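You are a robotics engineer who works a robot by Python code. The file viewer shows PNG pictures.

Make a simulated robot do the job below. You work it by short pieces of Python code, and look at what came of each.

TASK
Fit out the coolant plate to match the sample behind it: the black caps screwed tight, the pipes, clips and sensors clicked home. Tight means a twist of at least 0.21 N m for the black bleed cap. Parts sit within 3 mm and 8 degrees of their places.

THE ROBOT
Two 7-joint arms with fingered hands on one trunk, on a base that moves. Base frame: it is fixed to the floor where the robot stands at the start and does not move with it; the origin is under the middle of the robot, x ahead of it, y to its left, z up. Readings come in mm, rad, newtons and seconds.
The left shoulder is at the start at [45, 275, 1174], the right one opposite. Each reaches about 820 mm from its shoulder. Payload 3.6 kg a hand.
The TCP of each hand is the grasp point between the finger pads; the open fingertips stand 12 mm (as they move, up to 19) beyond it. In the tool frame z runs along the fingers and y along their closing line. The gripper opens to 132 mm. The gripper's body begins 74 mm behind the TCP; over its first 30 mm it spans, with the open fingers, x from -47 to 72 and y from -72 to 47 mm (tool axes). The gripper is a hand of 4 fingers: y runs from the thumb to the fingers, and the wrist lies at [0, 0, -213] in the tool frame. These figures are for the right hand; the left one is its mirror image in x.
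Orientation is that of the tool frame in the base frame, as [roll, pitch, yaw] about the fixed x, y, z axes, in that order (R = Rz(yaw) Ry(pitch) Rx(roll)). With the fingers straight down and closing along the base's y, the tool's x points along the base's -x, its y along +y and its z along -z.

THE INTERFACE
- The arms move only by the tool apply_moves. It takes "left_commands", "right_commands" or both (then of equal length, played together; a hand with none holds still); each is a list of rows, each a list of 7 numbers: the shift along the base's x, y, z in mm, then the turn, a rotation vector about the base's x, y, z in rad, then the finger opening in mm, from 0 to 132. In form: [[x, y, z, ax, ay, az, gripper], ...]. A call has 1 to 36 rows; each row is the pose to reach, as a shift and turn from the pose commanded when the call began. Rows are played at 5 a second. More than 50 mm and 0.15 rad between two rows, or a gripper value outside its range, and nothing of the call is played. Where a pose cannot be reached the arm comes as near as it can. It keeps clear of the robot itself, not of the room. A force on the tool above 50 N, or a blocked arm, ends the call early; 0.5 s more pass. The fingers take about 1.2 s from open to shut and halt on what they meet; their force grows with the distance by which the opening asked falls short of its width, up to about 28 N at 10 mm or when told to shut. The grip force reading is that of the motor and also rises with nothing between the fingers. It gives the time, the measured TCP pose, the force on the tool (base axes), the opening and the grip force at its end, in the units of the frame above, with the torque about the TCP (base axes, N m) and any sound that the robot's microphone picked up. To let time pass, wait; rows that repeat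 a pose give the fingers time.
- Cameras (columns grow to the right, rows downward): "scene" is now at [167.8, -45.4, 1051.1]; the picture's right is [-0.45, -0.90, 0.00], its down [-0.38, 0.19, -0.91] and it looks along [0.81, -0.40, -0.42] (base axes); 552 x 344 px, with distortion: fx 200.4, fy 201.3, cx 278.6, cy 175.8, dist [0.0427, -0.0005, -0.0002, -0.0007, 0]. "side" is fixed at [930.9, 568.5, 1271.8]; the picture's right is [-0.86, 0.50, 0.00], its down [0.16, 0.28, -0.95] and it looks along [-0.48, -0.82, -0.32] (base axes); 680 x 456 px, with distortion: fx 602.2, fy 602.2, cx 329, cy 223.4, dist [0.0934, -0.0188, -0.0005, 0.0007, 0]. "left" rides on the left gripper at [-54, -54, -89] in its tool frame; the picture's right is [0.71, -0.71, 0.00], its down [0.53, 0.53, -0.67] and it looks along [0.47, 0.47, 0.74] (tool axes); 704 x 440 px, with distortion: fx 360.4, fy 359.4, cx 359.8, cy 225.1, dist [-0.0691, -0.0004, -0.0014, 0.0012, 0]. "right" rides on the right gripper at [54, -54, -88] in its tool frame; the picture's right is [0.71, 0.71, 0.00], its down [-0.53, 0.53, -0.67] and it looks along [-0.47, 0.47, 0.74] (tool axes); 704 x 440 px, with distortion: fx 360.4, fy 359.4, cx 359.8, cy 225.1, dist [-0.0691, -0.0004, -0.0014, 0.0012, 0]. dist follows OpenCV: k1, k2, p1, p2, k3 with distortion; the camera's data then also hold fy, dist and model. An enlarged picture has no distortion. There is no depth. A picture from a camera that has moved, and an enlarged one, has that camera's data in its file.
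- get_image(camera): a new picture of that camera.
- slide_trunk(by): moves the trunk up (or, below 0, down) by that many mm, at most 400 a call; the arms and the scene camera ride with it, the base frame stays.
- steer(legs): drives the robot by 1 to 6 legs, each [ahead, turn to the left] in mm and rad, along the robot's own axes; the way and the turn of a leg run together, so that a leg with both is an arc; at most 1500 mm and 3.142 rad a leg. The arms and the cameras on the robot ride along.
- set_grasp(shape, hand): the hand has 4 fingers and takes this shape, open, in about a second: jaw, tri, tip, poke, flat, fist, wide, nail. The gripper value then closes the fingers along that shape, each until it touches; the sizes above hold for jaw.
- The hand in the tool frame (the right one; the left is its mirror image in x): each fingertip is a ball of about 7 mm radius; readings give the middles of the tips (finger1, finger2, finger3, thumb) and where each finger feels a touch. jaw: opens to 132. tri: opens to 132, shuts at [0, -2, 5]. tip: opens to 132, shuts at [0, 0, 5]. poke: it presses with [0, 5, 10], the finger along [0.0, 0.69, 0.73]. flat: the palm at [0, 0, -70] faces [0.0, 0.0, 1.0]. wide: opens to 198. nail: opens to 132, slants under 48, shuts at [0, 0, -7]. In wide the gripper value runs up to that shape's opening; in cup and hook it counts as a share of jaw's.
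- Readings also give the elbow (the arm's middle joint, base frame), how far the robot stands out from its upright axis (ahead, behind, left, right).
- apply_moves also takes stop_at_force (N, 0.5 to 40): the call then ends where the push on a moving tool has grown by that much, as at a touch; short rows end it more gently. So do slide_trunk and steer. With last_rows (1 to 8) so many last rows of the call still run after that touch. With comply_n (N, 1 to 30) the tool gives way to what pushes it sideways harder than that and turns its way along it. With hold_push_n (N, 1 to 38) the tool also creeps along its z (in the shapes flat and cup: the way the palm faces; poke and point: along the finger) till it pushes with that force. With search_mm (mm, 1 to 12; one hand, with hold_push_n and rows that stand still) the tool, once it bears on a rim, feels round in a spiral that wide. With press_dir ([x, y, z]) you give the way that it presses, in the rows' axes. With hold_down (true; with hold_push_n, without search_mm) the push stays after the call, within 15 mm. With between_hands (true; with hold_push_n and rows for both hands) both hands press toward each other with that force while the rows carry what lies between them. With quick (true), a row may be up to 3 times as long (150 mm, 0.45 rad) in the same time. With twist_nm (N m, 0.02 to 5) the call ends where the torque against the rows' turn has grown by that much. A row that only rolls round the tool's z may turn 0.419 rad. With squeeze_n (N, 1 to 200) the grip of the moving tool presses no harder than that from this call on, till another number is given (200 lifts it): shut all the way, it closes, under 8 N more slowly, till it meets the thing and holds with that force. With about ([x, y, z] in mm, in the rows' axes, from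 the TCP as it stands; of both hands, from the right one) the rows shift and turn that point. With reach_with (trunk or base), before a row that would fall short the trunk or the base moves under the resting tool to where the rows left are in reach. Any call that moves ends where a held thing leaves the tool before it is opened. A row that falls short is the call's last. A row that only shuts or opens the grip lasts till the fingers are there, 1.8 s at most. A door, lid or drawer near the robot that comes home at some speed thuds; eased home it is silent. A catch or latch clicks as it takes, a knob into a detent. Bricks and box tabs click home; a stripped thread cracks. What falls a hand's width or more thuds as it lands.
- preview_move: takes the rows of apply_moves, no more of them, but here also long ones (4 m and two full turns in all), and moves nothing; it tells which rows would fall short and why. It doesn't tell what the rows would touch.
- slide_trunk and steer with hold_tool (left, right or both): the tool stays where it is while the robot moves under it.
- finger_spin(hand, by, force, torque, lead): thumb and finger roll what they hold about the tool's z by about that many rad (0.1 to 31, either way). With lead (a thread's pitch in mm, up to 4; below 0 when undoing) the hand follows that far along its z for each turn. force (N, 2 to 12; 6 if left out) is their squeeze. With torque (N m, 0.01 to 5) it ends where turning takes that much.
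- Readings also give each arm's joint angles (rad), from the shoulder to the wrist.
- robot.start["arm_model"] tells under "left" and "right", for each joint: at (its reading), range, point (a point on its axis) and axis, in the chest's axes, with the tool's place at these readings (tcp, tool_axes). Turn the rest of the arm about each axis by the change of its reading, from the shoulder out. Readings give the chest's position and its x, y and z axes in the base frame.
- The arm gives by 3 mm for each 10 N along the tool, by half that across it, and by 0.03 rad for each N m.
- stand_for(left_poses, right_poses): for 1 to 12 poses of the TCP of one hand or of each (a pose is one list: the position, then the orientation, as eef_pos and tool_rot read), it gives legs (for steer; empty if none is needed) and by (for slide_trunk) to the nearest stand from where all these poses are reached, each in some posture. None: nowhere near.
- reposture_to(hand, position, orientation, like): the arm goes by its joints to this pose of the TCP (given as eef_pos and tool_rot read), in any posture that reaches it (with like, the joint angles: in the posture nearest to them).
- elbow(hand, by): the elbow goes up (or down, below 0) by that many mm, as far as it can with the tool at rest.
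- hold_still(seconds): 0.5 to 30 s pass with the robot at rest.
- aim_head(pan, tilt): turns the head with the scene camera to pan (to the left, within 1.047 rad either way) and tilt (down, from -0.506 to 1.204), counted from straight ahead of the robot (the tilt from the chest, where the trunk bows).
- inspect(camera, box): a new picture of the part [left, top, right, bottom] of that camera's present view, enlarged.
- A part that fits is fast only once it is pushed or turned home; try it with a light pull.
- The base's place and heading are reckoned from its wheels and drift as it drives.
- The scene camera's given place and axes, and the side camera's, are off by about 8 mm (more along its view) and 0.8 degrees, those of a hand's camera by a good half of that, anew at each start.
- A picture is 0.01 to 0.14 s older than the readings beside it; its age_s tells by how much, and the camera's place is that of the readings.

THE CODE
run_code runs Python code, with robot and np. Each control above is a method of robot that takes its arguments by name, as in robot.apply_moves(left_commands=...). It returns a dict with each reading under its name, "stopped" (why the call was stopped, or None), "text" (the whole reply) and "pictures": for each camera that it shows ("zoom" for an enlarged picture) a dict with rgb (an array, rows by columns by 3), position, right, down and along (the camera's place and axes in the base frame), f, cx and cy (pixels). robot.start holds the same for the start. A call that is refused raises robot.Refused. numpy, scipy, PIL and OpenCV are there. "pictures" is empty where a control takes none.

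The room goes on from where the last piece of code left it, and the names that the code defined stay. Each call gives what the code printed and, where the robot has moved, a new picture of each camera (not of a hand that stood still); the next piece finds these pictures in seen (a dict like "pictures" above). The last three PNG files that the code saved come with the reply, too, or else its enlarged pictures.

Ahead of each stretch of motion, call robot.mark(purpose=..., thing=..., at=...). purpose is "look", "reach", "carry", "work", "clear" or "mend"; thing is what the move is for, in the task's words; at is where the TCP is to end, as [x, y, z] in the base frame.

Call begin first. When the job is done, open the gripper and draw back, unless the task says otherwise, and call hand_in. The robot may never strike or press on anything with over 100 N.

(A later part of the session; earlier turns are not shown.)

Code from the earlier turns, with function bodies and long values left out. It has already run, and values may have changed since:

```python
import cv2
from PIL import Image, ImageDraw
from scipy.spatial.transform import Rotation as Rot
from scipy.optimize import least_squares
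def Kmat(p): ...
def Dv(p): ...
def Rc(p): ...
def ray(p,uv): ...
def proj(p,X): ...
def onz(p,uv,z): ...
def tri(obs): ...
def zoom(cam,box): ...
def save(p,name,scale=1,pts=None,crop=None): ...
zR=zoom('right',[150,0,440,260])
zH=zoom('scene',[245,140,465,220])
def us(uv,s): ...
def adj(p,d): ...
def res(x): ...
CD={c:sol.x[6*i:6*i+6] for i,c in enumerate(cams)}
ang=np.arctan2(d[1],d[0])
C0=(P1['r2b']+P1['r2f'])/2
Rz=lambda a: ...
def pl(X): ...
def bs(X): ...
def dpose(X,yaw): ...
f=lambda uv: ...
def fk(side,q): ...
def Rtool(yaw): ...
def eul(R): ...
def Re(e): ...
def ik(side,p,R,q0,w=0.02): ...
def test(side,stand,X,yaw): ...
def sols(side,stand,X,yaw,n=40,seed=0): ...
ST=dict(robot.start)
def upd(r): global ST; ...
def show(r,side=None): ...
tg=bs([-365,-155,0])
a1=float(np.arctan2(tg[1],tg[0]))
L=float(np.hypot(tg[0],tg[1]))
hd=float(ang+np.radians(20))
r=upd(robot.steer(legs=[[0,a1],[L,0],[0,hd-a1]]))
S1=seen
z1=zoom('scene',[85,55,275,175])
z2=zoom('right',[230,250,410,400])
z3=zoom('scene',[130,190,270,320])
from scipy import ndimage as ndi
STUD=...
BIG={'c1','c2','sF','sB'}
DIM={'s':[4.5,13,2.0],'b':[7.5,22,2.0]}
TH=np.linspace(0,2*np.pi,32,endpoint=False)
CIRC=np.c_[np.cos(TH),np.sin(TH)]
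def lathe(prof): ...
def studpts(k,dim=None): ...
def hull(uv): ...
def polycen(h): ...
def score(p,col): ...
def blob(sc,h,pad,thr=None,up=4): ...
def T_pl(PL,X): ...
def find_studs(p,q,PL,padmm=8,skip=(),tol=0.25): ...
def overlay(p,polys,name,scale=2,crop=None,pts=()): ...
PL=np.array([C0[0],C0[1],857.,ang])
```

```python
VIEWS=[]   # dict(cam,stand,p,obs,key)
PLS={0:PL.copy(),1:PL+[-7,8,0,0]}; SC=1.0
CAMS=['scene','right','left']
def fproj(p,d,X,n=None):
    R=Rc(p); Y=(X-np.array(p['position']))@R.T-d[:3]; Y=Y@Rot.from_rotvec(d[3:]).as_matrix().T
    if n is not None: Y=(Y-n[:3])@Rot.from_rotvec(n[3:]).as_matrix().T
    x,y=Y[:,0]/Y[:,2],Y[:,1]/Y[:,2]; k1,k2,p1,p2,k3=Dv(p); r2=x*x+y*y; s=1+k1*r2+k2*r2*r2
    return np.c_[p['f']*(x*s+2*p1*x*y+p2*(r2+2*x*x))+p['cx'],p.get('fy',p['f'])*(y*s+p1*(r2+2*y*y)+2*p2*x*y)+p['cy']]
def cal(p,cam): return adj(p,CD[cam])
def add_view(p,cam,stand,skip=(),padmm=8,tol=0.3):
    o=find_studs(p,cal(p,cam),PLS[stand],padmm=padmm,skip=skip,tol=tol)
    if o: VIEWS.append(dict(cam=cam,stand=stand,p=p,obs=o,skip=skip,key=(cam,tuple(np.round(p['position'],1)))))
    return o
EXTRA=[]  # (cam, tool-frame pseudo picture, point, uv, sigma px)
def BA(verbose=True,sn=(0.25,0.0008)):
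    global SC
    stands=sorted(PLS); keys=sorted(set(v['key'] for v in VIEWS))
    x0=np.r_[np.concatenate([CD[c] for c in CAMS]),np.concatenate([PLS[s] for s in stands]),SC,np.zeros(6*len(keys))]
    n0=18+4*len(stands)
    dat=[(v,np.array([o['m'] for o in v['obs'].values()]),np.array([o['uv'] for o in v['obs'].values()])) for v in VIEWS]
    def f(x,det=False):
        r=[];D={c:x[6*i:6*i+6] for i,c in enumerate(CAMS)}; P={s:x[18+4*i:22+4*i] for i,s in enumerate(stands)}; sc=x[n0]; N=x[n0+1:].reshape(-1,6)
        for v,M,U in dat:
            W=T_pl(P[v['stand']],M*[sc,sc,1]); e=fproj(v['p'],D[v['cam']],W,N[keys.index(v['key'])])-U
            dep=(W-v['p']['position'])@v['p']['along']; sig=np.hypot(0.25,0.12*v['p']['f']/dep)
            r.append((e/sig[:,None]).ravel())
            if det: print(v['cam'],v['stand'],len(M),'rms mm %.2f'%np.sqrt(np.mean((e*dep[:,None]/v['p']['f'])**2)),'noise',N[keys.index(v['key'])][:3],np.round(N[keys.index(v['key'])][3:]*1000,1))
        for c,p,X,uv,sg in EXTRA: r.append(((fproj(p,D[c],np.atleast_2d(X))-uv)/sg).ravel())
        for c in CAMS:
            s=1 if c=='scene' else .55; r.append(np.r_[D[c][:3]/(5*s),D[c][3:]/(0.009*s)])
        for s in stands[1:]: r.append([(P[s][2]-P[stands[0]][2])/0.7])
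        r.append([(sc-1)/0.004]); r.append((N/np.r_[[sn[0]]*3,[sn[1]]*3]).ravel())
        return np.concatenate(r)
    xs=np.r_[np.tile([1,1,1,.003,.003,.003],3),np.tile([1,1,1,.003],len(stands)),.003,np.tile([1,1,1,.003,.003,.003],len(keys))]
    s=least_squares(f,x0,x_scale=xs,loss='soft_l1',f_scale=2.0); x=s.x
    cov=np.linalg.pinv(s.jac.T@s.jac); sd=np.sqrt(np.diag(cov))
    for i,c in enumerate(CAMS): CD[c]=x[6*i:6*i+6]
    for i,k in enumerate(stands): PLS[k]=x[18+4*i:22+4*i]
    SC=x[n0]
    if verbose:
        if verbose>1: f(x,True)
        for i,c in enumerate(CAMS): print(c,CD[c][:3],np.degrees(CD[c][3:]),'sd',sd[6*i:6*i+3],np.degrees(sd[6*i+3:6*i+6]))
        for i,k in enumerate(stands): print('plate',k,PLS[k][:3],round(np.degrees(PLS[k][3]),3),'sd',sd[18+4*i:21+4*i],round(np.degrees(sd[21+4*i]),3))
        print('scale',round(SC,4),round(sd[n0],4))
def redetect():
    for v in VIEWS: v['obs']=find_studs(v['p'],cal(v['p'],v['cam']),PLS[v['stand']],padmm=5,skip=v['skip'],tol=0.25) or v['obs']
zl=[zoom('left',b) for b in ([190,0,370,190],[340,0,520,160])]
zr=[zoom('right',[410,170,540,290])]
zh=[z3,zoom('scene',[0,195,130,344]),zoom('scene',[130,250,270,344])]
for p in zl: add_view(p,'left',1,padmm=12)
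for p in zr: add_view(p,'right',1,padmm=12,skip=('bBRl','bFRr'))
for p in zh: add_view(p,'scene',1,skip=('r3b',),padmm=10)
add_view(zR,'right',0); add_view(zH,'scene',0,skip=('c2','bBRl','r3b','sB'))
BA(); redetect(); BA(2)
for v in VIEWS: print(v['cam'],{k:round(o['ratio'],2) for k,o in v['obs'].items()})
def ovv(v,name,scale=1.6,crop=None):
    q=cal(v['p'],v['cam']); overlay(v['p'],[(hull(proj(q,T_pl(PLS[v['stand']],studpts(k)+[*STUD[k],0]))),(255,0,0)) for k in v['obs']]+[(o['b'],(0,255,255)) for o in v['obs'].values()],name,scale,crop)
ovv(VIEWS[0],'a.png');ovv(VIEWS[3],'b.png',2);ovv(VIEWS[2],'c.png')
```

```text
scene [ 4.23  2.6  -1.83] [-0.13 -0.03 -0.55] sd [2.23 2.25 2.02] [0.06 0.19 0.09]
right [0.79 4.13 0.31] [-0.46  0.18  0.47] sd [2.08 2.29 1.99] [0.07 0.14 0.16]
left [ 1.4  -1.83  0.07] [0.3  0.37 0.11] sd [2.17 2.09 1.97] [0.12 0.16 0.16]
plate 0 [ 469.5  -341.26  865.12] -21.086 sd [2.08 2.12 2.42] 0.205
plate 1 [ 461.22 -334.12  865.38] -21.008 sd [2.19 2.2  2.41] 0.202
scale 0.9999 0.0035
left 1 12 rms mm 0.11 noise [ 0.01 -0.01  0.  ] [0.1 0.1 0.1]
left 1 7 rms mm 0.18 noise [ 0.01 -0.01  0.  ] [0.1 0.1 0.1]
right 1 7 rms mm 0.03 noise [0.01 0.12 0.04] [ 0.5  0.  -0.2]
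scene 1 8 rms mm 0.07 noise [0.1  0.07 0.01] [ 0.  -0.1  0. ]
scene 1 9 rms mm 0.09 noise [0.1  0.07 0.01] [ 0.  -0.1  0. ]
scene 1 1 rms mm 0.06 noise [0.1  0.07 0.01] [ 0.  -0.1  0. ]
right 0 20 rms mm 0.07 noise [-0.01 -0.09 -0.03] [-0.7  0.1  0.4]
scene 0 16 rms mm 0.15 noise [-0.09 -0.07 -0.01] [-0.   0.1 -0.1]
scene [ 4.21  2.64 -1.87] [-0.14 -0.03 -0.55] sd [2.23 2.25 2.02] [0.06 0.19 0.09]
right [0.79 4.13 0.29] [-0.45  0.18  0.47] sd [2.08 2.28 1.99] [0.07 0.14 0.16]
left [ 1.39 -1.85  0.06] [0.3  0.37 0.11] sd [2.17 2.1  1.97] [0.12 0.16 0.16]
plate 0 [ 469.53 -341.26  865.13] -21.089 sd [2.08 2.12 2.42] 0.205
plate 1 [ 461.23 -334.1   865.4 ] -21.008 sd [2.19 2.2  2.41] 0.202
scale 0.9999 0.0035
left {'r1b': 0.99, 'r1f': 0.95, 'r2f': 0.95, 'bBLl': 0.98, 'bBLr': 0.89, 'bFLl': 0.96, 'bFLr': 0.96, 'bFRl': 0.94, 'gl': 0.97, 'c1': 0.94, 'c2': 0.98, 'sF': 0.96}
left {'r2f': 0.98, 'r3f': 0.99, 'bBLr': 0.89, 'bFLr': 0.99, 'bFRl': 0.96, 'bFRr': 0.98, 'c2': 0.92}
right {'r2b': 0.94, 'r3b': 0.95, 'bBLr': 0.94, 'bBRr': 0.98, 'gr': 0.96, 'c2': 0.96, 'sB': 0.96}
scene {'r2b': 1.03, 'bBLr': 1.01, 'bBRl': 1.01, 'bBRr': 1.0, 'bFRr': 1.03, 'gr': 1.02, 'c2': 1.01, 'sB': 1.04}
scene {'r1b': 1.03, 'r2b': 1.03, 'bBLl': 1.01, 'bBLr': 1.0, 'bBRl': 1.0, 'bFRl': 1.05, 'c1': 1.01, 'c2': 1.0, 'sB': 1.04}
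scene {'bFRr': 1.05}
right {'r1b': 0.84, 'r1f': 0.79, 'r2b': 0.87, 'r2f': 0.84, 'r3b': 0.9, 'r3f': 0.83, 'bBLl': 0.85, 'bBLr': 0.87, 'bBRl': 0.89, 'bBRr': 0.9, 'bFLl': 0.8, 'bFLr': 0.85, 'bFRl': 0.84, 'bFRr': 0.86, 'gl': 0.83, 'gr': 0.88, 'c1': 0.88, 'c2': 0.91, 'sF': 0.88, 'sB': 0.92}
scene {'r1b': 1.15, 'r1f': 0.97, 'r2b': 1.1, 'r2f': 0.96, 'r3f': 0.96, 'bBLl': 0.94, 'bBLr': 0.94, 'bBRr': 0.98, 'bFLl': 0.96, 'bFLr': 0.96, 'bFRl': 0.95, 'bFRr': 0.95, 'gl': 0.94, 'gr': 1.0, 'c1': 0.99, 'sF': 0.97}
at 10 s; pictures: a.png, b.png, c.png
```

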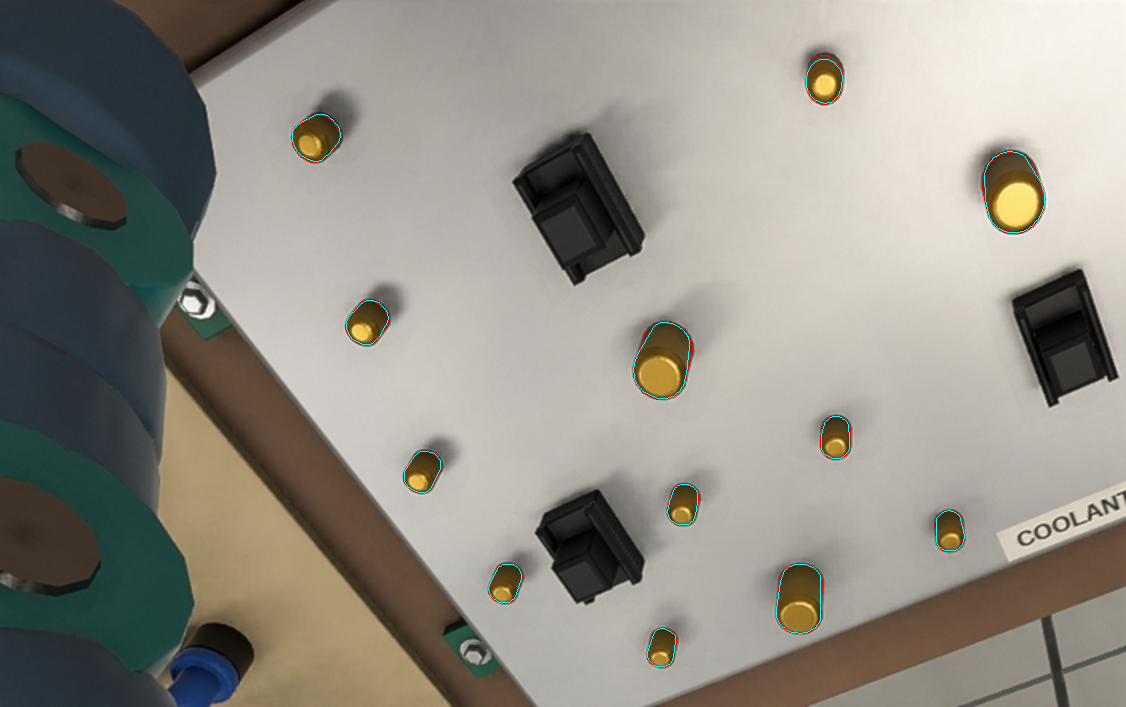

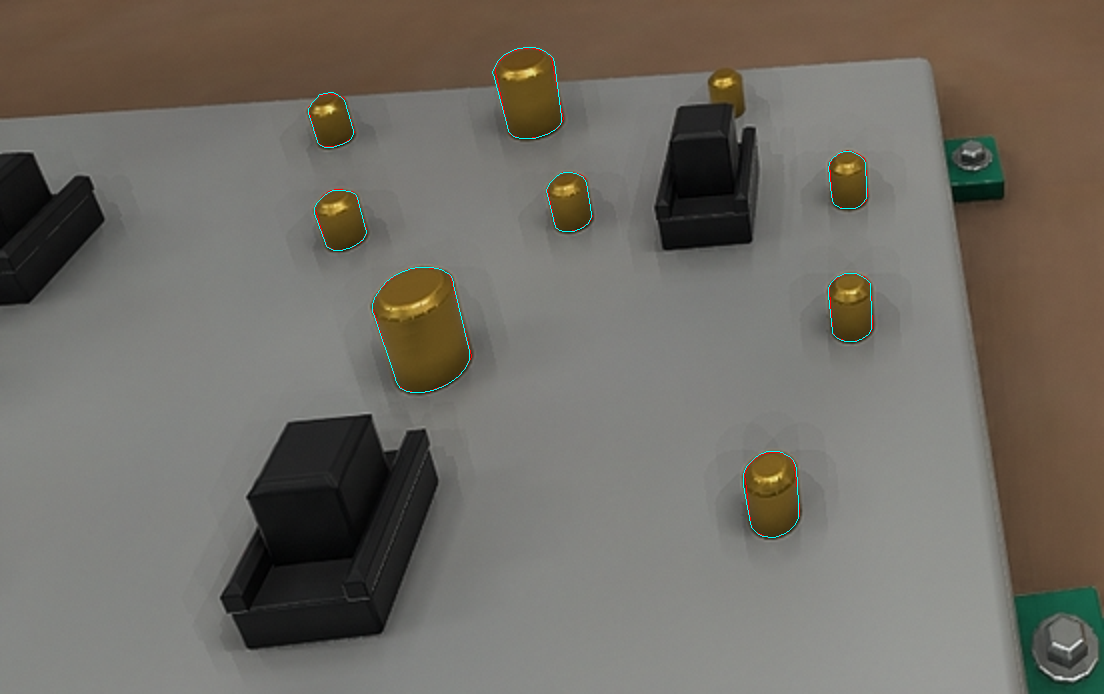

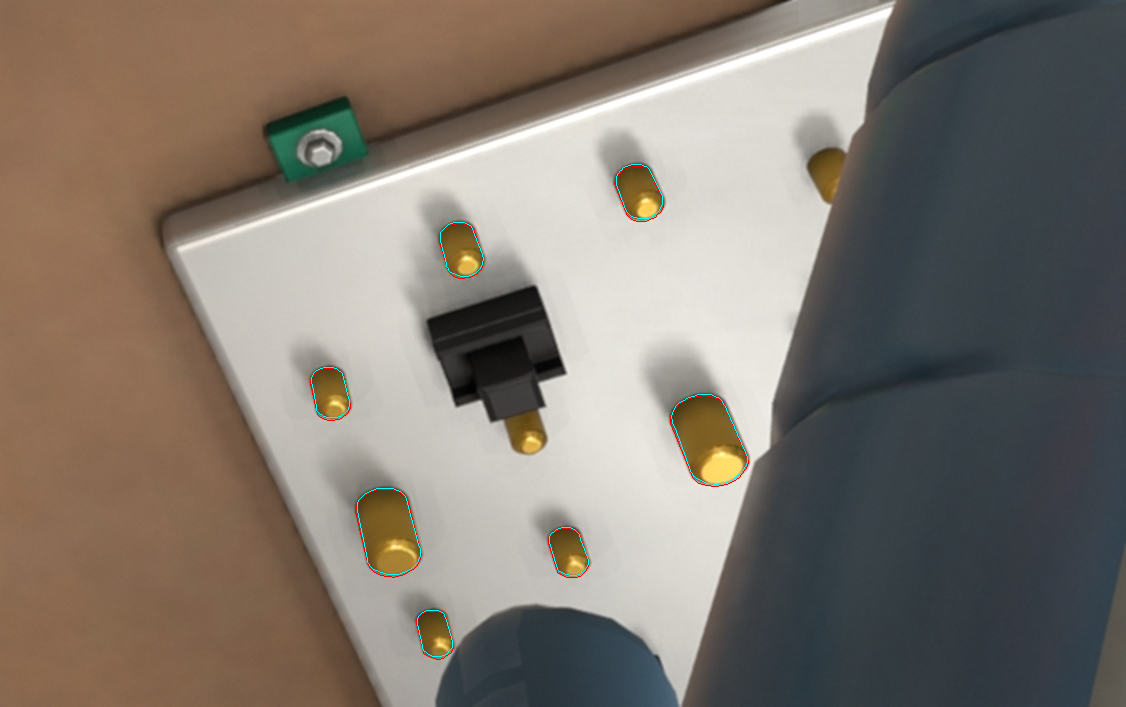

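```python
def sdist(h,P):
    h=np.asarray(h,float); e=np.roll(h,-1,0)-h; L=np.linalg.norm(e,axis=1); ok=L>1e-6; h=h[ok]; e=e[ok]/L[ok,None]
    n=np.c_[e[:,1],-e[:,0]]; c=h.mean(0); n*=np.sign(((h-c)*n).sum(1))[:,None]
    return ((P[:,None,:]-h[None])*n[None]).sum(2).max(1)
def resample(b,n=60):
    b=np.vstack([b,b[:1]]); s=np.r_[0,np.cumsum(np.linalg.norm(np.diff(b,axis=0),axis=1))]; t=np.linspace(0,s[-1],n,endpoint=False)
    return np.c_[np.interp(t,s,b[:,0]),np.interp(t,s,b[:,1])]
def box_of(q,X,mm):
    u=proj(q,X)[0]; d=(np.array(X)-q['position'])@q['along']; w=mm*q['f']/d
    H_,W_=q['rgb'].shape[:2]
    return [int(max(0,u[0]-w)),int(max(0,u[1]-w)),int(min(W_,u[0]+w)),int(min(H_,u[1]+w))]
qh=cal(S1['scene'],'scene'); qr=cal(S1['right'],'right')
g={'ring_a':((363.5,194.5),(347,109)),'ring_b':((422,196),(318,19)),'ring_c':((441,248),(451,38)),'cap_a':((401.5,174),(246,41)),'cap_b':((345,172),(282,138)),'sen_a':((365,286),(516,124)),'clip_a':((319,171),(312,178)),'clip_b':((374,161),(218,93))}
PT={}
for k,(a,b) in g.items():
    PT[k],e=tri([(qh,a),(qr,b)]); print(k,PT[k],e)
zha=zoom('scene',[300,145,440,215]); zhb=zoom('scene',[335,225,470,315]); zhc=zoom('scene',[470,165,552,260])
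zra=zoom('right',[190,0,370,200]); zrb=zoom('right',[420,10,550,150])
save(zha,'a.png',2);save(zhb,'b.png',2);save(zra,'c.png',1.6)
```

```text
ring_a [ 456.48 -707.86  853.47] [0.1, 0.1]
ring_b [ 403.83 -800.14  852.29] [0.4, 0.4]
ring_c [ 315.13 -683.64  854.52] [0.2, 0.2]
cap_a [ 473.89 -843.62  860.26] [0.1, 0.1]
cap_b [ 542.02 -743.07  860.12] [0.0, 0.0]
sen_a [ 316.88 -548.01  864.42] [0.6, 0.6]
clip_a [ 556.99 -678.77  870.23] [0.1, 0.1]
clip_b [ 541.17 -835.17  870.85] [0.3, 0.3]
at 10 s; pictures: a.png, b.png, c.png
```

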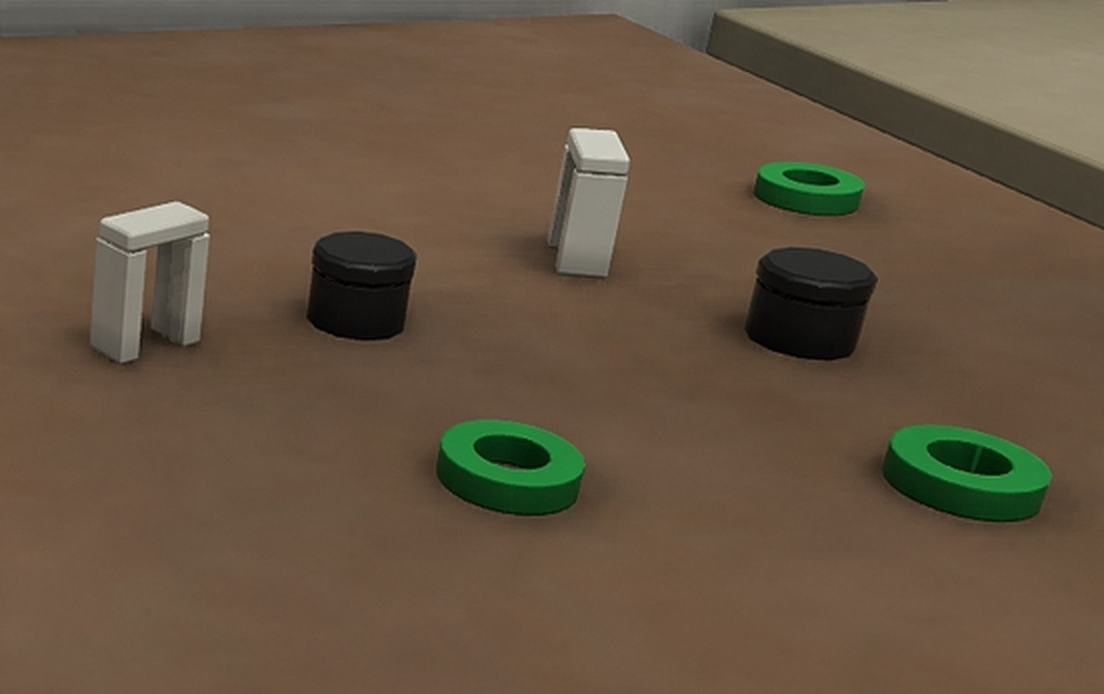

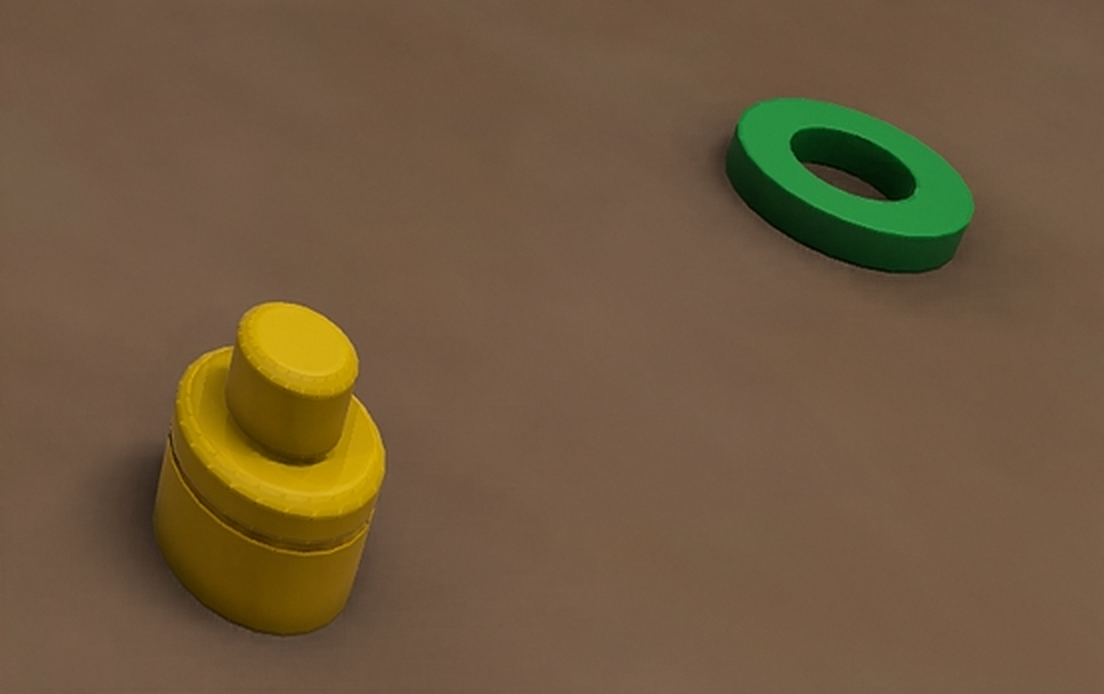

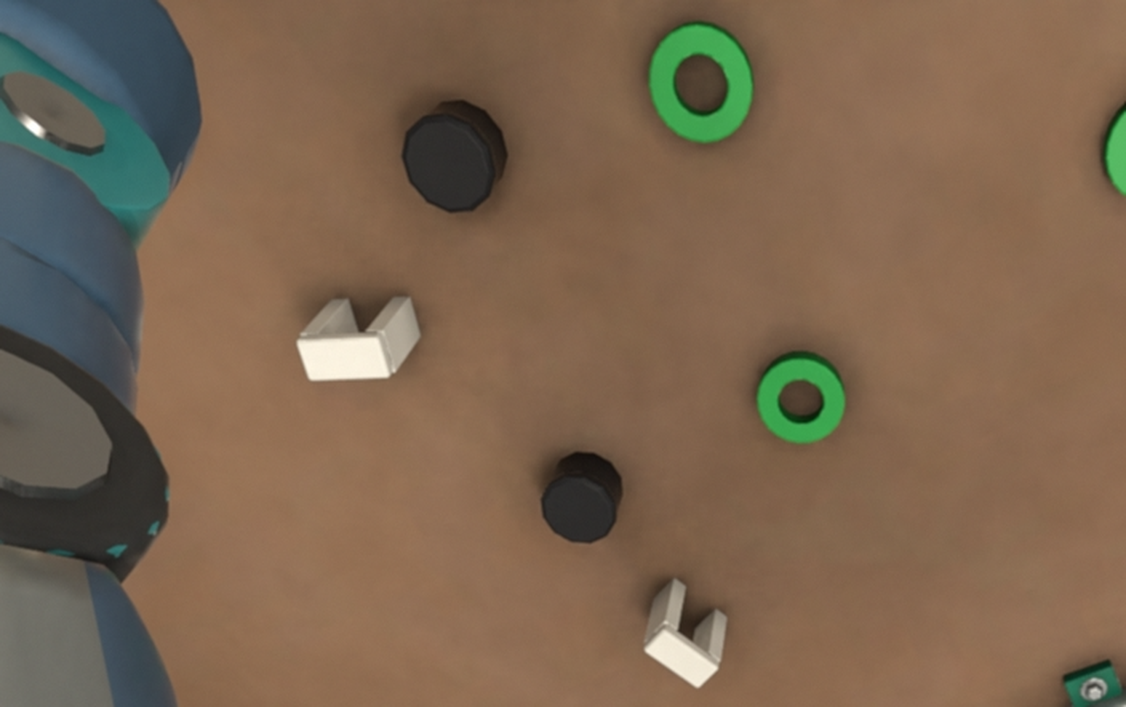

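```python
def fit_lathe(pics,col,X,prof,par,padmm=8,fixz=None,thr=None,free=True):
    # pics: calibrated pictures; X base centre; prof(par)->profile
    obs=[]
    for q in pics:
        h=hull(proj(q,lathe(prof(par))+X)); dep=(np.array(X)-q['position'])@q['along']
        b=blob(score(q,col),h,padmm*q['f']/dep+2,thr=thr)
        if b is not None: obs.append((q,resample(b),dep/q['f']))
    if not obs: return None
    def f(x):
        P=x[:3].copy()
        if fixz is not None: P[2]=fixz
        r=[sdist(hull(proj(q,lathe(prof(x[3:] if free else par))+P)),b)*s for q,b,s in obs]
        return np.r_[np.concatenate(r),0.02*(x[3:]-par),0.001*(x[2]-X[2])]
    x0=np.r_[X,par]
    s=least_squares(lambda d:f(x0+d-1000),np.full(len(x0),1000.),diff_step=5e-5,loss='soft_l1',f_scale=0.3); x=x0+s.x-1000
    if fixz is not None: x[2]=fixz
    return x,len(obs),np.sqrt(np.mean(s.fun**2)),obs
cyl=lambda p:[(p[0],0),(p[0],p[1])]
sen=lambda p:[(p[0],0),(p[0],p[1]-1),(p[0]-1,p[1]),(p[2],p[3]-1),(p[2]-1,p[3])]
Ha,Hb,Ra,Rb=cal(zha,'scene'),cal(zhb,'scene'),cal(zra,'right'),cal(zrb,'right')
for k,pics,col,prof,par in [('ring_a',[Ha,Ra],'green',cyl,[16,6]),('ring_b',[Ha,Ra],'green',cyl,[16,6]),('ring_c',[Hb,Rb],'green',cyl,[16,6]),('cap_a',[Ha,Ra],'black',cyl,[13,20]),('cap_b',[Ha,Ra],'black',cyl,[13,20]),('sen_a',[Hb,Rb],'yellow',sen,[12,22,6,34])]:
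    o=fit_lathe(pics,col,np.r_[PT[k][:2],850.],prof,np.array(par,float),thr={'black':-0.55,'green':0.1,'yellow':0.7}[col])
    print(k,None if o is None else o[:3])
    if o: PT[k]=o[0][:3]
```

```text
ring_a (array([ 456.73, -707.78,  848.88,   16.2 ,    7.8 ]), 2, np.float64(0.15565480454008612))
ring_b (array([ 403.97, -799.95,  848.77,   16.24,    7.8 ]), 2, np.float64(0.14976702063958705))
ring_c (array([ 315.19, -683.95,  849.55,   16.08,    7.73]), 2, np.float64(0.16663067398350928))
cap_a (array([ 473.68, -843.18,  847.68,   14.14,   22.11]), 2, np.float64(1.1715206029290666))
cap_b (array([ 543.17, -742.63,  847.86,   14.18,   21.48]), 2, np.float64(0.691288551129591))
sen_a (array([ 317.37, -548.19,  849.36,   12.16,   23.71,    6.26,   38.2 ]), 2, np.float64(0.23423899351815392))
at 10 s; pictures: none, as the robot has not moved
```

```python
STAND=1
def B(X): return T_pl(PLS[STAND],X)[0]
def A(): return PLS[STAND][3]
def toPl(X): return Rz(-A())@(np.array(X,float)-PLS[STAND][:3])
def cur(side): return np.array(ST[side+'_eef_pos'],float),Re(ST[side+'_tool_rot'])
def yaw_of(R): return float(np.arctan2(R[1,1],R[0,1])-np.pi/2)
def chest(): 
    u,s,vt=np.linalg.svd(np.array(ST['chest axes']).T); return u@vt,np.array(ST['chest position'])
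def ikb(side,p,R,q0,w=0.02):
    C,c=chest(); q,e=ik(side,C.T@(p-c),C.T@R,np.array(q0,float),w); return q,e,C@fk(side,q)[2][3]+c
def curve(pts,rad=40):
    pts=[np.array(p,float) for p in pts]; out=[pts[0]]
    for i in range(1,len(pts)-1):
        a,b,c=pts[i-1],pts[i],pts[i+1]; la,lc=np.linalg.norm(b-a),np.linalg.norm(c-b)
        if la<1e-6 or lc<1e-6: continue
        r=rad[i-1] if hasattr(rad,'__len__') else rad
        p0=b+(a-b)/la*min(r,la*(0.95 if i==1 else .5)); p1=b+(c-b)/lc*min(r,lc*(0.95 if i==len(pts)-2 else .5))
        for t in np.linspace(0,1,12): out.append((1-t)**2*p0+2*t*(1-t)*b+t*t*p1)
    out.append(pts[-1]); out=np.array(out); s=np.r_[0,np.cumsum(np.linalg.norm(np.diff(out,axis=0),axis=1))]
    return out,s
GRIP={'left':132.,'right':132.}
def plan(side,pts,yaw=None,dyaw=None,grip=None,v=42,rad=40,rspan=(0.0,1.0),gspan=(0.0,1.0),R1=None,nmin=1,p0=None):
    P,R=cur(side)
    if p0 is not None: P=np.array(p0,float)
    c,s=curve([P]+list(pts),rad); L=s[-1]
    y0=yaw_of(R)
    if R1 is not None: yaw=yaw_of(R1)
    if dyaw is None: dyaw=0. if yaw is None else (yaw-y0+np.pi)%(2*np.pi)-np.pi
    Rt=R if (yaw is None and dyaw==0) else (Rtool(y0+dyaw) if R1 is None else R1)
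    tilt=Rot.from_matrix(Rt@(Rz(dyaw)@R).T).as_rotvec()
    g0=GRIP[side]; g1=g0 if grip is None else grip
    for n in range(nmin,200):
        t=np.arange(1,n+1)/n; a=min(0.3,2.5/n) if n>2 else 1e-6
        u=np.where(t<a,t*t/(2*a),np.where(t>1-a,1-a-(1-t)**2/(2*a),t-a/2))/(1-a)
        X=np.array([np.interp(u*L,s,c[:,i]) for i in range(3)]).T-P
        w=np.clip((u-rspan[0])/(rspan[1]-rspan[0]),0,1); wg=np.clip((u-gspan[0])/(gspan[1]-gspan[0]),0,1)
        if np.linalg.norm(np.diff(np.vstack([np.zeros(3),X]),axis=0),axis=1).max()<=v and np.abs(np.diff(np.r_[0,w])).max()*np.hypot(dyaw,np.linalg.norm(tilt))<=0.145: break
    rows=[]
    for i in range(n):
        rv=(Rot.from_rotvec(tilt*w[i])*Rot.from_rotvec([0,0,dyaw*w[i]])).as_rotvec()
        rows.append([float(x) for x in np.r_[X[i],rv,g0+(g1-g0)*wg[i]]])
    return rows
LOG=[]
def brief(r,side):
    P,R=cur(side); tl=Rot.from_matrix(R@Rtool(yaw_of(R)).T).as_rotvec()
    extra=[l for l in r['text'].split('\n') if not l.startswith(('left_','right_','t:','trunk','robot x','stands','chest','head'))]
    extra+=[l for l in r['text'].split('\n') if l.startswith(side+'_') and l.split(':')[0][len(side)+1:] not in('eef_pos','tool_rot','contact_force','moment','width','finger_force','shape','fingertips','joint angles','elbow')]
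    print(f"t={r['t']} {side} P={P} pl={toPl(P)} yaw={np.degrees((yaw_of(R)-A()+np.pi)%(2*np.pi)-np.pi):.2f} tilt={np.round(tl[:2]*1000,1)} F={r[side+'_contact_force']} M={r[side+'_moment']} w={r[side+'_width']} gf={r[side+'_finger_force']}\n   tips={np.array(r[side+'_fingertips']).tolist()} q={list(r[side+'_joint angles'])} stop={r['stopped']} {extra}")
def run(side,rows,quiet=False,**kw):
    r=upd(robot.apply_moves(**{side+'_commands':rows},**kw)); GRIP[side]=rows[-1][6]; LOG.append(r)
    if not quiet: brief(r,side)
    return r
def prev(side,rows):
    t=robot.preview_move(**{side+'_commands':rows})['text'].split('\n')[0]; print(len(rows),'rows:',t); return 'every row' in t
def mark(purpose,thing,at): robot.mark(purpose=purpose,thing=thing,at=[float(v) for v in at])
ZT=849.3
Hc=cal(zhc,'scene')
PT['ring_d']=fit_lathe([Ha],'green',np.r_[onz(qh,(401.5,160),ZT+3.5)[:2],ZT],cyl,np.array([16.1,7.7]),thr=0.1,fixz=ZT,free=False)[0][:3]
PT['clip_c']=onz(qh,(516,200),ZT); 
for k in PT: print(k,PT[k],toPl(PT[k]))
for yw in (90,180):
  for k,X in [('ring_c',PT['ring_c']+[0,0,80]),('ring_d',PT['ring_d']+[0,0,12]),('sen_a',PT['sen_a']+[0,0,20]),('c2',B([0,-55,20])),('sF',B([-90,55,20])),('clipFL',B([-45,110,45])),('clipBL',B([45,55,45]))]:
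    q,e,el=ikb('right',X,Rtool(A()+np.radians(yw)),[1.5,0.9,-1.5,1.6,-1.5,1.3,1.0]); print(yw,k,q,round(e,1),el)
```

```text
ring_a [ 456.73 -707.78  848.88] [ 129.76 -350.46  -16.52]
ring_b [ 403.97 -799.95  848.77] [ 113.55 -455.42  -16.64]
ring_c [ 315.19 -683.95  849.55] [ -10.92 -378.95  -15.86]
cap_a [ 473.68 -843.18  847.68] [ 194.12 -470.78  -17.72]
cap_b [ 543.17 -742.63  847.86] [ 222.94 -352.01  -17.54]
sen_a [ 317.37 -548.19  849.36] [ -57.56 -251.43  -16.04]
clip_a [ 556.99 -678.77  870.23] [ 212.95 -287.43    4.83]
clip_b [ 541.17 -835.17  870.85] [ 254.26 -439.11    5.45]
ring_d [ 541.45 -946.99  849.3 ] [ 294.6  -543.39  -16.1 ]
clip_c [ 323.94 -933.05  849.3 ] [  86.55 -608.36  -16.1 ]
90 ring_c [ 0.35  1.11 -0.18  2.51 -1.66  2.01  1.5 ] 14.1 [ 191.73 -913.3  1025.17]
90 ring_d [ 1.18  1.36 -1.49  1.14 -1.31  1.21  0.32] 0.0 [ 270.68 -907.24 1168.64]
90 sen_a [ 1.93  0.82 -2.17  2.51 -1.9   0.81  2.4 ] 0.0 [ 382.22 -742.23 1287.02]
90 c2 [ 1.57  0.48 -1.52  1.8  -1.6   1.32  1.98] 0.0 [ 423.65 -665.52 1169.19]
90 sF [ 1.68  0.06 -1.5   1.47 -1.54  1.33  2.08] 0.0 [ 407.35 -531.96 1165.02]
90 clipFL [ 1.75 -0.06 -1.47  1.06 -1.43  1.38  1.8 ] 0.0 [ 390.35 -492.2  1172.68]
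90 clipBL [ 1.68  0.17 -1.49  1.16 -1.45  1.38  1.66] 0.0 [ 416.47 -563.11 1174.64]
180 ring_c [ 2.27  1.48 -2.57  2.51 -1.52  0.89 -0.08] 17.0 [ 226.96 -883.12 1324.74]
180 ring_d [ 1.13  1.36 -1.42  1.14 -1.35  1.24 -1.24] 0.0 [ 268.59 -908.6  1162.99]
180 sen_a [ 1.93  0.82 -2.18  2.51 -1.9   0.81  0.83] 0.0 [ 382.19 -741.93 1287.36]
180 c2 [ 1.58  0.48 -1.53  1.8  -1.59  1.31  0.41] 0.0 [ 423.69 -664.81 1172.14]
180 sF [ 1.67  0.06 -1.49  1.47 -1.55  1.34  0.51] 0.0 [ 407.53 -532.63 1162.31]
180 clipFL [ 1.72 -0.06 -1.43  1.06 -1.47  1.41  0.23] 0.0 [ 390.93 -493.39 1166.67]
180 clipBL [ 1.66  0.17 -1.45  1.16 -1.48  1.4   0.09] 0.0 [ 416.82 -564.42 1168.53]
at 10 s; pictures: none, as the robot has not moved
```

```python
PT['sen_b']=B([-98,-572,-16]); PT['clip_d']=B([-18,-524,-16])
print(onz(qh,(547,246),ZT),PT['clip_d'])
T=[('ring_c_h',PT['ring_c']+[0,0,70]),('ring_d',PT['ring_d']+[0,0,12]),('sen_a_h',PT['sen_a']+[0,0,80]),('sen_b',PT['sen_b']+[0,0,20]),('sen_b_h',PT['sen_b']+[0,0,80]),('clip_d_h',PT['clip_d']+[0,0,100]),('clip_b',PT['clip_b']+[0,0,15]),('sB',B([90,-55,12])),('c1',B([0,55,12])),('sF',B([-90,55,12])),('clipFL',B([-45,110,45])),('clipBL',B([45,55,45]))]
for dz in (100,130,160):
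  for k,X in T:
    q,e,el=ikb('right',X-[0,0,dz],Rtool(A()+np.radians(135)),[1.3,0.7,-1.4,1.6,-1.5,1.0,0.5]); print(dz,k,q,round(e,1),el+[0,0,dz])
  for k,X in [('l2',B([30,343,20])),('BR',B([45,-110,35]))]:
    q,e,el=ikb('left',X-[0,0,dz],Rtool(A()+np.radians(45)),[1.3,0.7,-1.4,1.6,-1.5,1.0,0.5]); print(dz,k,q,round(e,1),el+[0,0,dz])
```

```text
[ 261.57 -812.63  849.3 ] [ 256.58 -816.82  849.4 ]
100 ring_c_h [ 1.02  1.48 -1.56  2.5  -2.06  1.15  0.92] 0.0 [ 230.11 -927.92 1263.01]
100 ring_d [ 0.97  1.18 -1.39  0.94 -1.37  1.09 -0.53] 0.0 [ 287.91 -889.94 1201.78]
100 sen_a_h [ 1.17  0.94 -1.53  2.47 -2.03  1.4   1.37] 0.0 [ 351.87 -829.13 1202.92]
100 sen_b [ 0.72  1.97 -1.97  2.43 -2.56  0.55  0.69] 0.0 [  92.16 -941.14 1340.83]
100 sen_b_h [ 1.72  2.56 -2.57  2.51 -2.09  1.04 -0.09] 0.4 [ -72.21 -887.43 1299.43]
100 clip_d_h [ 0.98  2.05 -1.69  2.48 -1.88  0.84  0.3 ] 0.0 [  81.98 -933.66 1361.48]
100 clip_b [ 1.11  1.24 -1.51  1.38 -1.5   1.07 -0.08] 0.0 [ 292.5  -891.93 1235.71]
100 sB [ 1.38  0.41 -1.6   1.38 -1.68  1.19  0.84] 0.0 [ 416.92 -662.64 1199.92]
100 c1 [ 1.45  0.02 -1.59  1.11 -1.65  1.23  0.96] 0.0 [ 400.55 -542.59 1189.42]
100 sF [ 1.46 -0.05 -1.61  1.31 -1.73  1.25  1.24] 0.0 [ 392.81 -523.48 1186.52]
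100 clipFL [ 1.55 -0.17 -1.55  0.92 -1.58  1.29  0.96] 0.0 [ 376.38 -480.7  1204.47]
100 clipBL [ 1.5   0.06 -1.55  1.03 -1.58  1.27  0.83] 0.0 [ 407.28 -550.11 1208.82]
100 l2 [ 1.23  0.92 -1.52  1.24 -1.54  1.15 -0.58] 0.0 [ 375.01   93.01 1215.43]
100 BR [ 1.5   0.04 -1.59  1.2  -1.63  1.25  0.33] 0.0 [ 409.93 -184.36 1206.88]
130 ring_c_h [ 0.96  1.42 -1.58  2.44 -2.15  1.12  0.93] 0.0 [ 235.98 -925.02 1271.78]
130 ring_d [ 0.93  1.1  -1.38  0.83 -1.37  1.06 -0.58] 0.0 [ 294.8  -878.79 1209.58]
130 sen_a_h [ 1.09  0.92 -1.56  2.41 -2.12  1.39  1.34] 0.0 [ 345.34 -828.57 1208.61]
130 sen_b [ 0.58  1.85 -1.87  2.36 -2.67  0.54  0.82] 0.0 [ 110.43 -948.34 1342.19]
130 sen_b_h [ 0.81  2.09 -1.99  2.5  -2.39  0.57  0.5 ] 0.0 [  66.06 -930.07 1396.56]
130 clip_d_h [ 0.92  1.96 -1.74  2.44 -2.    0.79  0.39] 0.0 [ 103.2  -940.24 1374.55]
130 clip_b [ 1.07  1.18 -1.52  1.31 -1.51  1.02 -0.1 ] 0.0 [ 298.19 -885.42 1247.91]
130 sB [ 1.34  0.37 -1.62  1.31 -1.72  1.15  0.82] 0.0 [ 412.78 -655.64 1210.64]
130 c1 [ 1.39 -0.02 -1.62  1.03 -1.68  1.19  0.92] 0.0 [ 392.27 -535.74 1199.57]
130 sF [ 1.39 -0.08 -1.64  1.24 -1.77  1.22  1.21] 0.0 [ 384.64 -519.83 1195.68]
130 clipFL [ 1.49 -0.22 -1.57  0.83 -1.61  1.25  0.92] 0.0 [ 366.93 -474.23 1214.61]
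130 clipBL [ 1.45  0.02 -1.58  0.96 -1.61  1.23  0.79] 0.0 [ 400.68 -543.09 1219.32]
130 l2 [ 1.19  0.87 -1.53  1.17 -1.55  1.1  -0.61] 0.0 [ 377.08   84.13 1227.57]
130 BR [ 1.45  0.   -1.62  1.13 -1.66  1.21  0.3 ] 0.0 [ 403.36 -189.74 1217.55]
160 ring_c_h [ 0.89  1.36 -1.6   2.37 -2.22  1.09  0.94] 0.0 [ 240.06 -921.25 1280.26]
160 ring_d [ 0.89  1.01 -1.35  0.69 -1.37  1.04 -0.65] 0.0 [ 302.97 -862.55 1214.95]
160 sen_a_h [ 1.02  0.89 -1.58  2.34 -2.2   1.37  1.31] 0.0 [ 337.95 -827.18 1216.67]
160 sen_b [ 0.44  1.75 -1.76  2.28 -2.73  0.55  0.88] 0.0 [ 118.96 -952.53 1341.93]
160 sen_b_h [ 0.72  1.97 -1.97  2.43 -2.56  0.55  0.69] 0.0 [  92.16 -941.14 1400.83]
160 clip_d_h [ 0.87  1.87 -1.76  2.38 -2.11  0.74  0.48] 0.0 [ 122.92 -945.01 1384.81]
160 clip_b [ 1.02  1.12 -1.52  1.24 -1.51  0.98 -0.12] 0.0 [ 303.45 -877.26 1258.53]
160 sB [ 1.29  0.32 -1.64  1.23 -1.74  1.12  0.79] 0.0 [ 407.26 -647.17 1221.32]
160 c1 [ 1.34 -0.07 -1.64  0.93 -1.7   1.16  0.88] 0.0 [ 381.46 -526.92 1209.85]
160 sF [ 1.33 -0.12 -1.67  1.16 -1.81  1.18  1.17] 0.0 [ 374.47 -515.05 1205.65]
160 clipFL [ 1.42 -0.28 -1.6   0.72 -1.64  1.22  0.86] 0.0 [ 353.71 -465.25 1224.81]
160 clipBL [ 1.39 -0.03 -1.59  0.86 -1.63  1.2   0.75] 0.0 [ 391.65 -533.95 1229.65]
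160 l2 [ 1.15  0.82 -1.54  1.08 -1.56  1.06 -0.64] 0.0 [ 378.47   73.17 1238.39]
160 BR [ 1.4  -0.04 -1.65  1.05 -1.68  1.17  0.27] 0.0 [ 394.68 -196.29 1227.97]
at 10 s; pictures: none, as the robot has not moved
```

```python
mark('reach','green seal',cur('right')[0])
r=upd(robot.slide_trunk(by=130,hold_tool='both')); brief(r,'right'); brief(r,'left')
mark('look','coolant plate',cur('right')[0])
r=upd(robot.aim_head(pan=-0.2,tilt=0.9)); print(r['chest position'],r['chest axes'],r['head pan, tilt'],r['robot x, y, heading'])
rows=plan('left',[B([30,343,150])],yaw=A()+np.radians(45),grip=50); prev('left',rows)
```

```text
t=12.0 right P=[ 363.3 -774.4 1188.6] pl=[  66.42 -446.14  323.2 ] yaw=20.17 tilt=[0.6 2. ] F=[-0.5, -0.7, -0.2] M=[-0.02, 0.01, -0.03] w=131.7 gf=0.1
   tips=[[71.9, 0.1, 5.0], [-0.5, 72.5, 5.5], [-72.0, 0.2, 4.8], [-0.1, -72.9, 4.4]] q=[0.073, 2.321, -0.045, 2.175, -0.901, 1.203, 2.021] stop=None []
t=12.0 left P=[ 489.8 -376.5 1157.9] pl=[ 41.87 -29.34 292.5 ] yaw=20.11 tilt=[2.6 2. ] F=[-0.1, 0.1, -0.2] M=[-0.07, -0.03, 0.01] w=131.9 gf=0.1
   tips=[[-72.8, 0.4, 5.2], [0.1, 72.7, 5.5], [72.3, -0.3, 5.0], [-0.3, -73.8, 4.4]] q=[1.71, 0.419, -1.237, 1.496, -1.41, 1.632, -0.14] stop=None []
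[71.6, -358.7, 1275.7] [[0.9999, -0.0147, -0.0046], [0.0147, 0.9999, 0.0001], [0.0046, -0.0001, 1.0]] [-0.201, 0.901] [66.5, -359.1, -0.015]
13 rows: every row is in reach
at 13 s; pictures: scene, side
```

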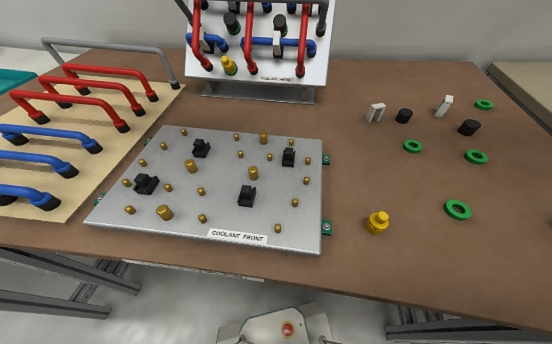

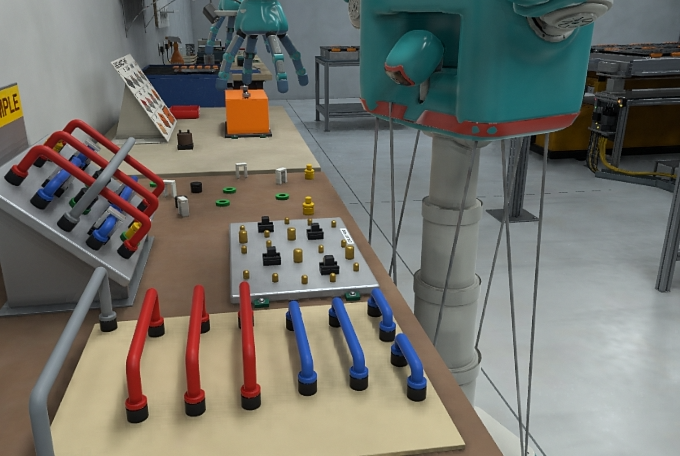

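```python
def add_zooms(cam,n=1,skip=(),padmm=6,area=None):
    p=robot.get_image(camera=cam)['pictures'][cam]; q=cal(p,cam); H_,W_=p['rgb'].shape[:2]
    W=T_pl(PLS[STAND],[[x,y,8] for x,y in STUD.values()]); Y=(W-q['position'])@Rc(q).T
    ok=(Y[:,2]>40)&(np.hypot(Y[:,0],Y[:,1])<1.6*Y[:,2]); uv=proj(q,W)[ok]; uv=uv[(uv[:,0]>0)&(uv[:,0]<W_)&(uv[:,1]>0)&(uv[:,1]<H_)]
    if len(uv)==0: return p,[]
    b=np.r_[np.maximum(uv.min(0)-14,0),np.minimum(uv.max(0)+14,[W_,H_])].astype(int).tolist()
    z=zoom(cam,b) if (b[2]-b[0])<0.75*W_ and (b[3]-b[1])<0.75*H_ else p
    o=add_view(z,cam,STAND,skip=skip,padmm=padmm,tol=0.25); return z,o
z,o=add_zooms('scene'); print(len(o))
tgt=B([30,343,170]); mark('reach','blue pipe',tgt)
rows=plan('left',[tgt],yaw=A()+np.radians(135))
if prev('left',rows): run('left',rows)
z,o=add_zooms('left',padmm=9); print(list(o)); BA(2); ovv(VIEWS[-1],'a.png')
```

```text
20
17 rows: every row is in reach
t=17.8 left P=[ 613.4  -23.  1037. ] pl=[ 30.53 344.97 171.6 ] yaw=135.06 tilt=[-1.4  5.5] F=[-0.4, 0.3, 0.5] M=[0.02, -0.01, -0.02] w=131.9 gf=0.0
   tips=[[-72.8, 0.4, 5.2], [0.1, 72.7, 5.5], [72.3, -0.3, 5.0], [-0.3, -73.8, 4.4]] q=[1.335, 1.035, -1.37, 1.351, -1.499, 1.405, 1.014] stop=None ["left joints allow a turn about the tool's z of: [4.014, -1.92]"]
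['r1b', 'r1f', 'r2b', 'r2f', 'r3f', 'bBLl', 'bBLr', 'bBRl', 'bFLl', 'bFLr', 'bFRl', 'bFRr', 'gl', 'gr', 'c1', 'c2']
left 1 12 rms mm 0.11 noise [ 0.04 -0.07  0.1 ] [ 0.6 -0.1 -0.2]
left 1 7 rms mm 0.21 noise [ 0.04 -0.07  0.1 ] [ 0.6 -0.1 -0.2]
right 1 7 rms mm 0.03 noise [0.02 0.11 0.04] [ 0.5  0.  -0.2]
scene 1 8 rms mm 0.07 noise [0.04 0.16 0.06] [ 0.4 -0.2  0.3]
scene 1 9 rms mm 0.09 noise [0.04 0.16 0.06] [ 0.4 -0.2  0.3]
scene 1 1 rms mm 0.05 noise [0.04 0.16 0.06] [ 0.4 -0.2  0.3]
right 0 20 rms mm 0.07 noise [-0.01 -0.08 -0.04] [-0.7  0.1  0.4]
scene 0 16 rms mm 0.16 noise [-0.09 -0.04  0.  ] [0.3 0.1 0.1]
scene 1 20 rms mm 0.09 noise [ 0.06 -0.1  -0.07] [-0.8  0.1 -0.4]
left 1 16 rms mm 0.25 noise [-0.03  0.07 -0.09] [-0.6  0.2  0.3]
scene [ 3.5   4.19 -2.87] [-0.19 -0.02 -0.57] sd [0.83 0.92 0.73] [0.05 0.08 0.06]
right [ 1.07  3.74 -0.14] [-0.46  0.18  0.47] sd [1.39 1.32 1.18] [0.07 0.09 0.09]
left [0.64 0.1  0.99] [0.06 0.43 0.16] sd [0.67 0.93 0.75] [0.06 0.08 0.08]
plate 0 [ 469.77 -341.03  863.64] -21.089 sd [0.92 1.32 1.32] 0.106
plate 1 [ 461.18 -332.42  863.77] -21.006 sd [0.37 0.52 1.31] 0.091
scale 1.0037 0.0024
at 18 s; pictures: scene, left, side, a.png
```

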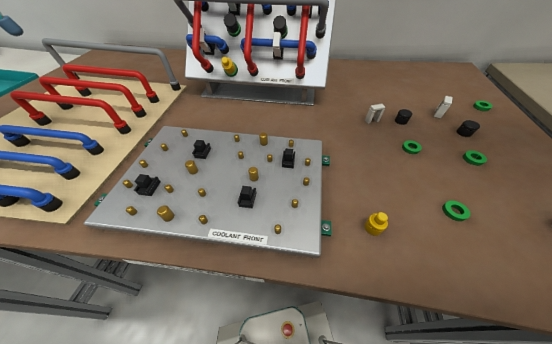

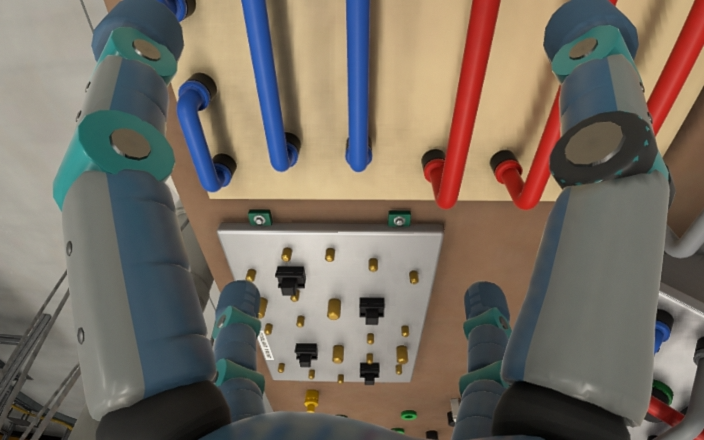

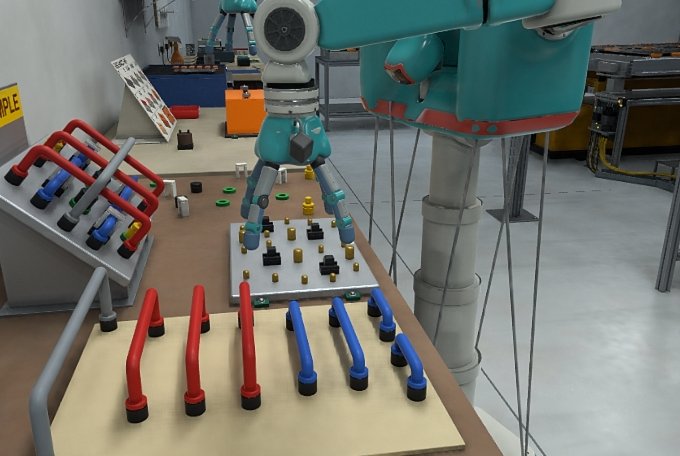

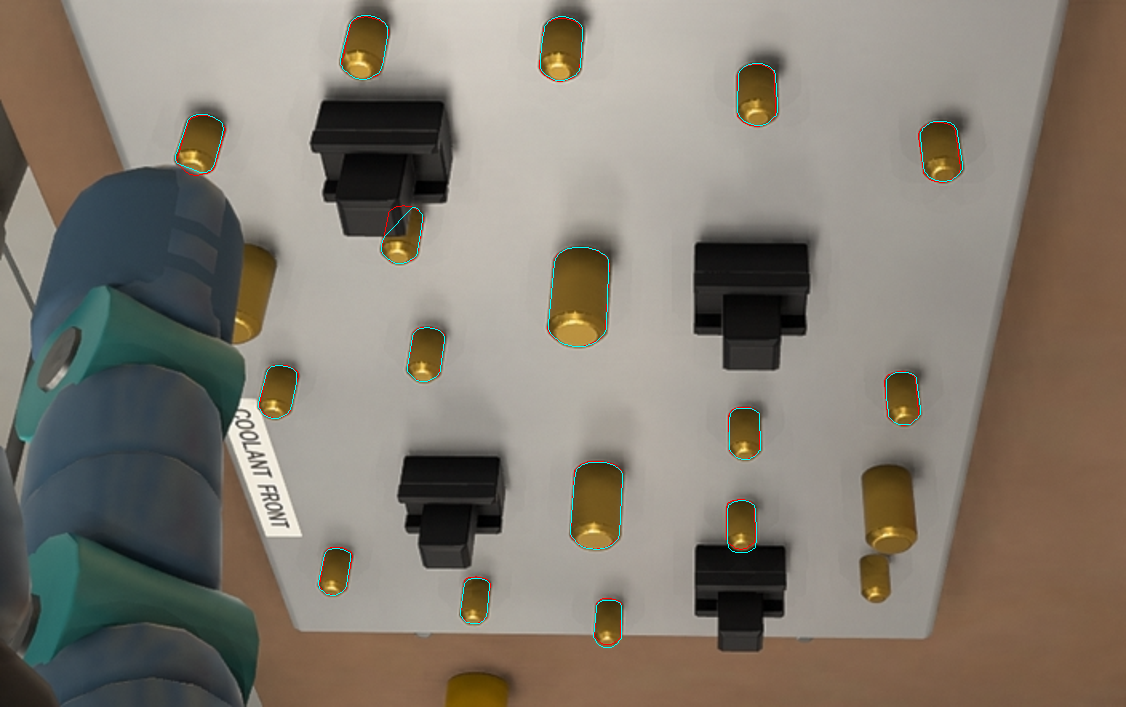

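```python
ZT=PLS[1][2]-16
dP=PLS[1][:3]-np.array([461.23,-334.1,865.4])
for k in PT: PT[k]=np.r_[PT[k][:2]+dP[:2],ZT]
tgt=PT['ring_b']+[0,0,160]; Y135=A()+np.radians(135)
q,e,el=ikb('right',tgt,Rtool(Y135),[1.3,1.1,-1.5,1.9,-1.6,1.3,0.3]); print(q,e,el)
mark('reach','green seal',tgt)
try:
    r=upd(robot.reposture_to(hand='right',position=[float(v) for v in tgt],orientation=[float(v) for v in eul(Rtool(Y135))],like=[float(v) for v in q])); brief(r,'right'); print(r['right_elbow'])
except robot.Refused as ex: print('refused',ex)
```

```text
[ 1.19  1.68 -1.55  2.11 -1.58  1.11  0.25] 1.7960135122290088e-06 [ 184.15 -935.9  1349.4 ]
t=21.6 right P=[ 404.6 -797.8 1008.2] pl=[ 114.01 -454.74  144.43] yaw=134.94 tilt=[0.7 0.9] F=[0.3, 0.4, 0.0] M=[0.02, 0.02, 0.01] w=131.7 gf=0.0
   tips=[[71.9, 0.1, 5.0], [-0.5, 72.5, 5.5], [-72.0, 0.2, 4.8], [-0.1, -72.9, 4.4]] q=[1.162, 1.682, -1.501, 2.119, -1.576, 1.126, 0.25] stop=None []
[183.9, -932.7, 1347.0]
at 22 s; pictures: scene, right, side
```

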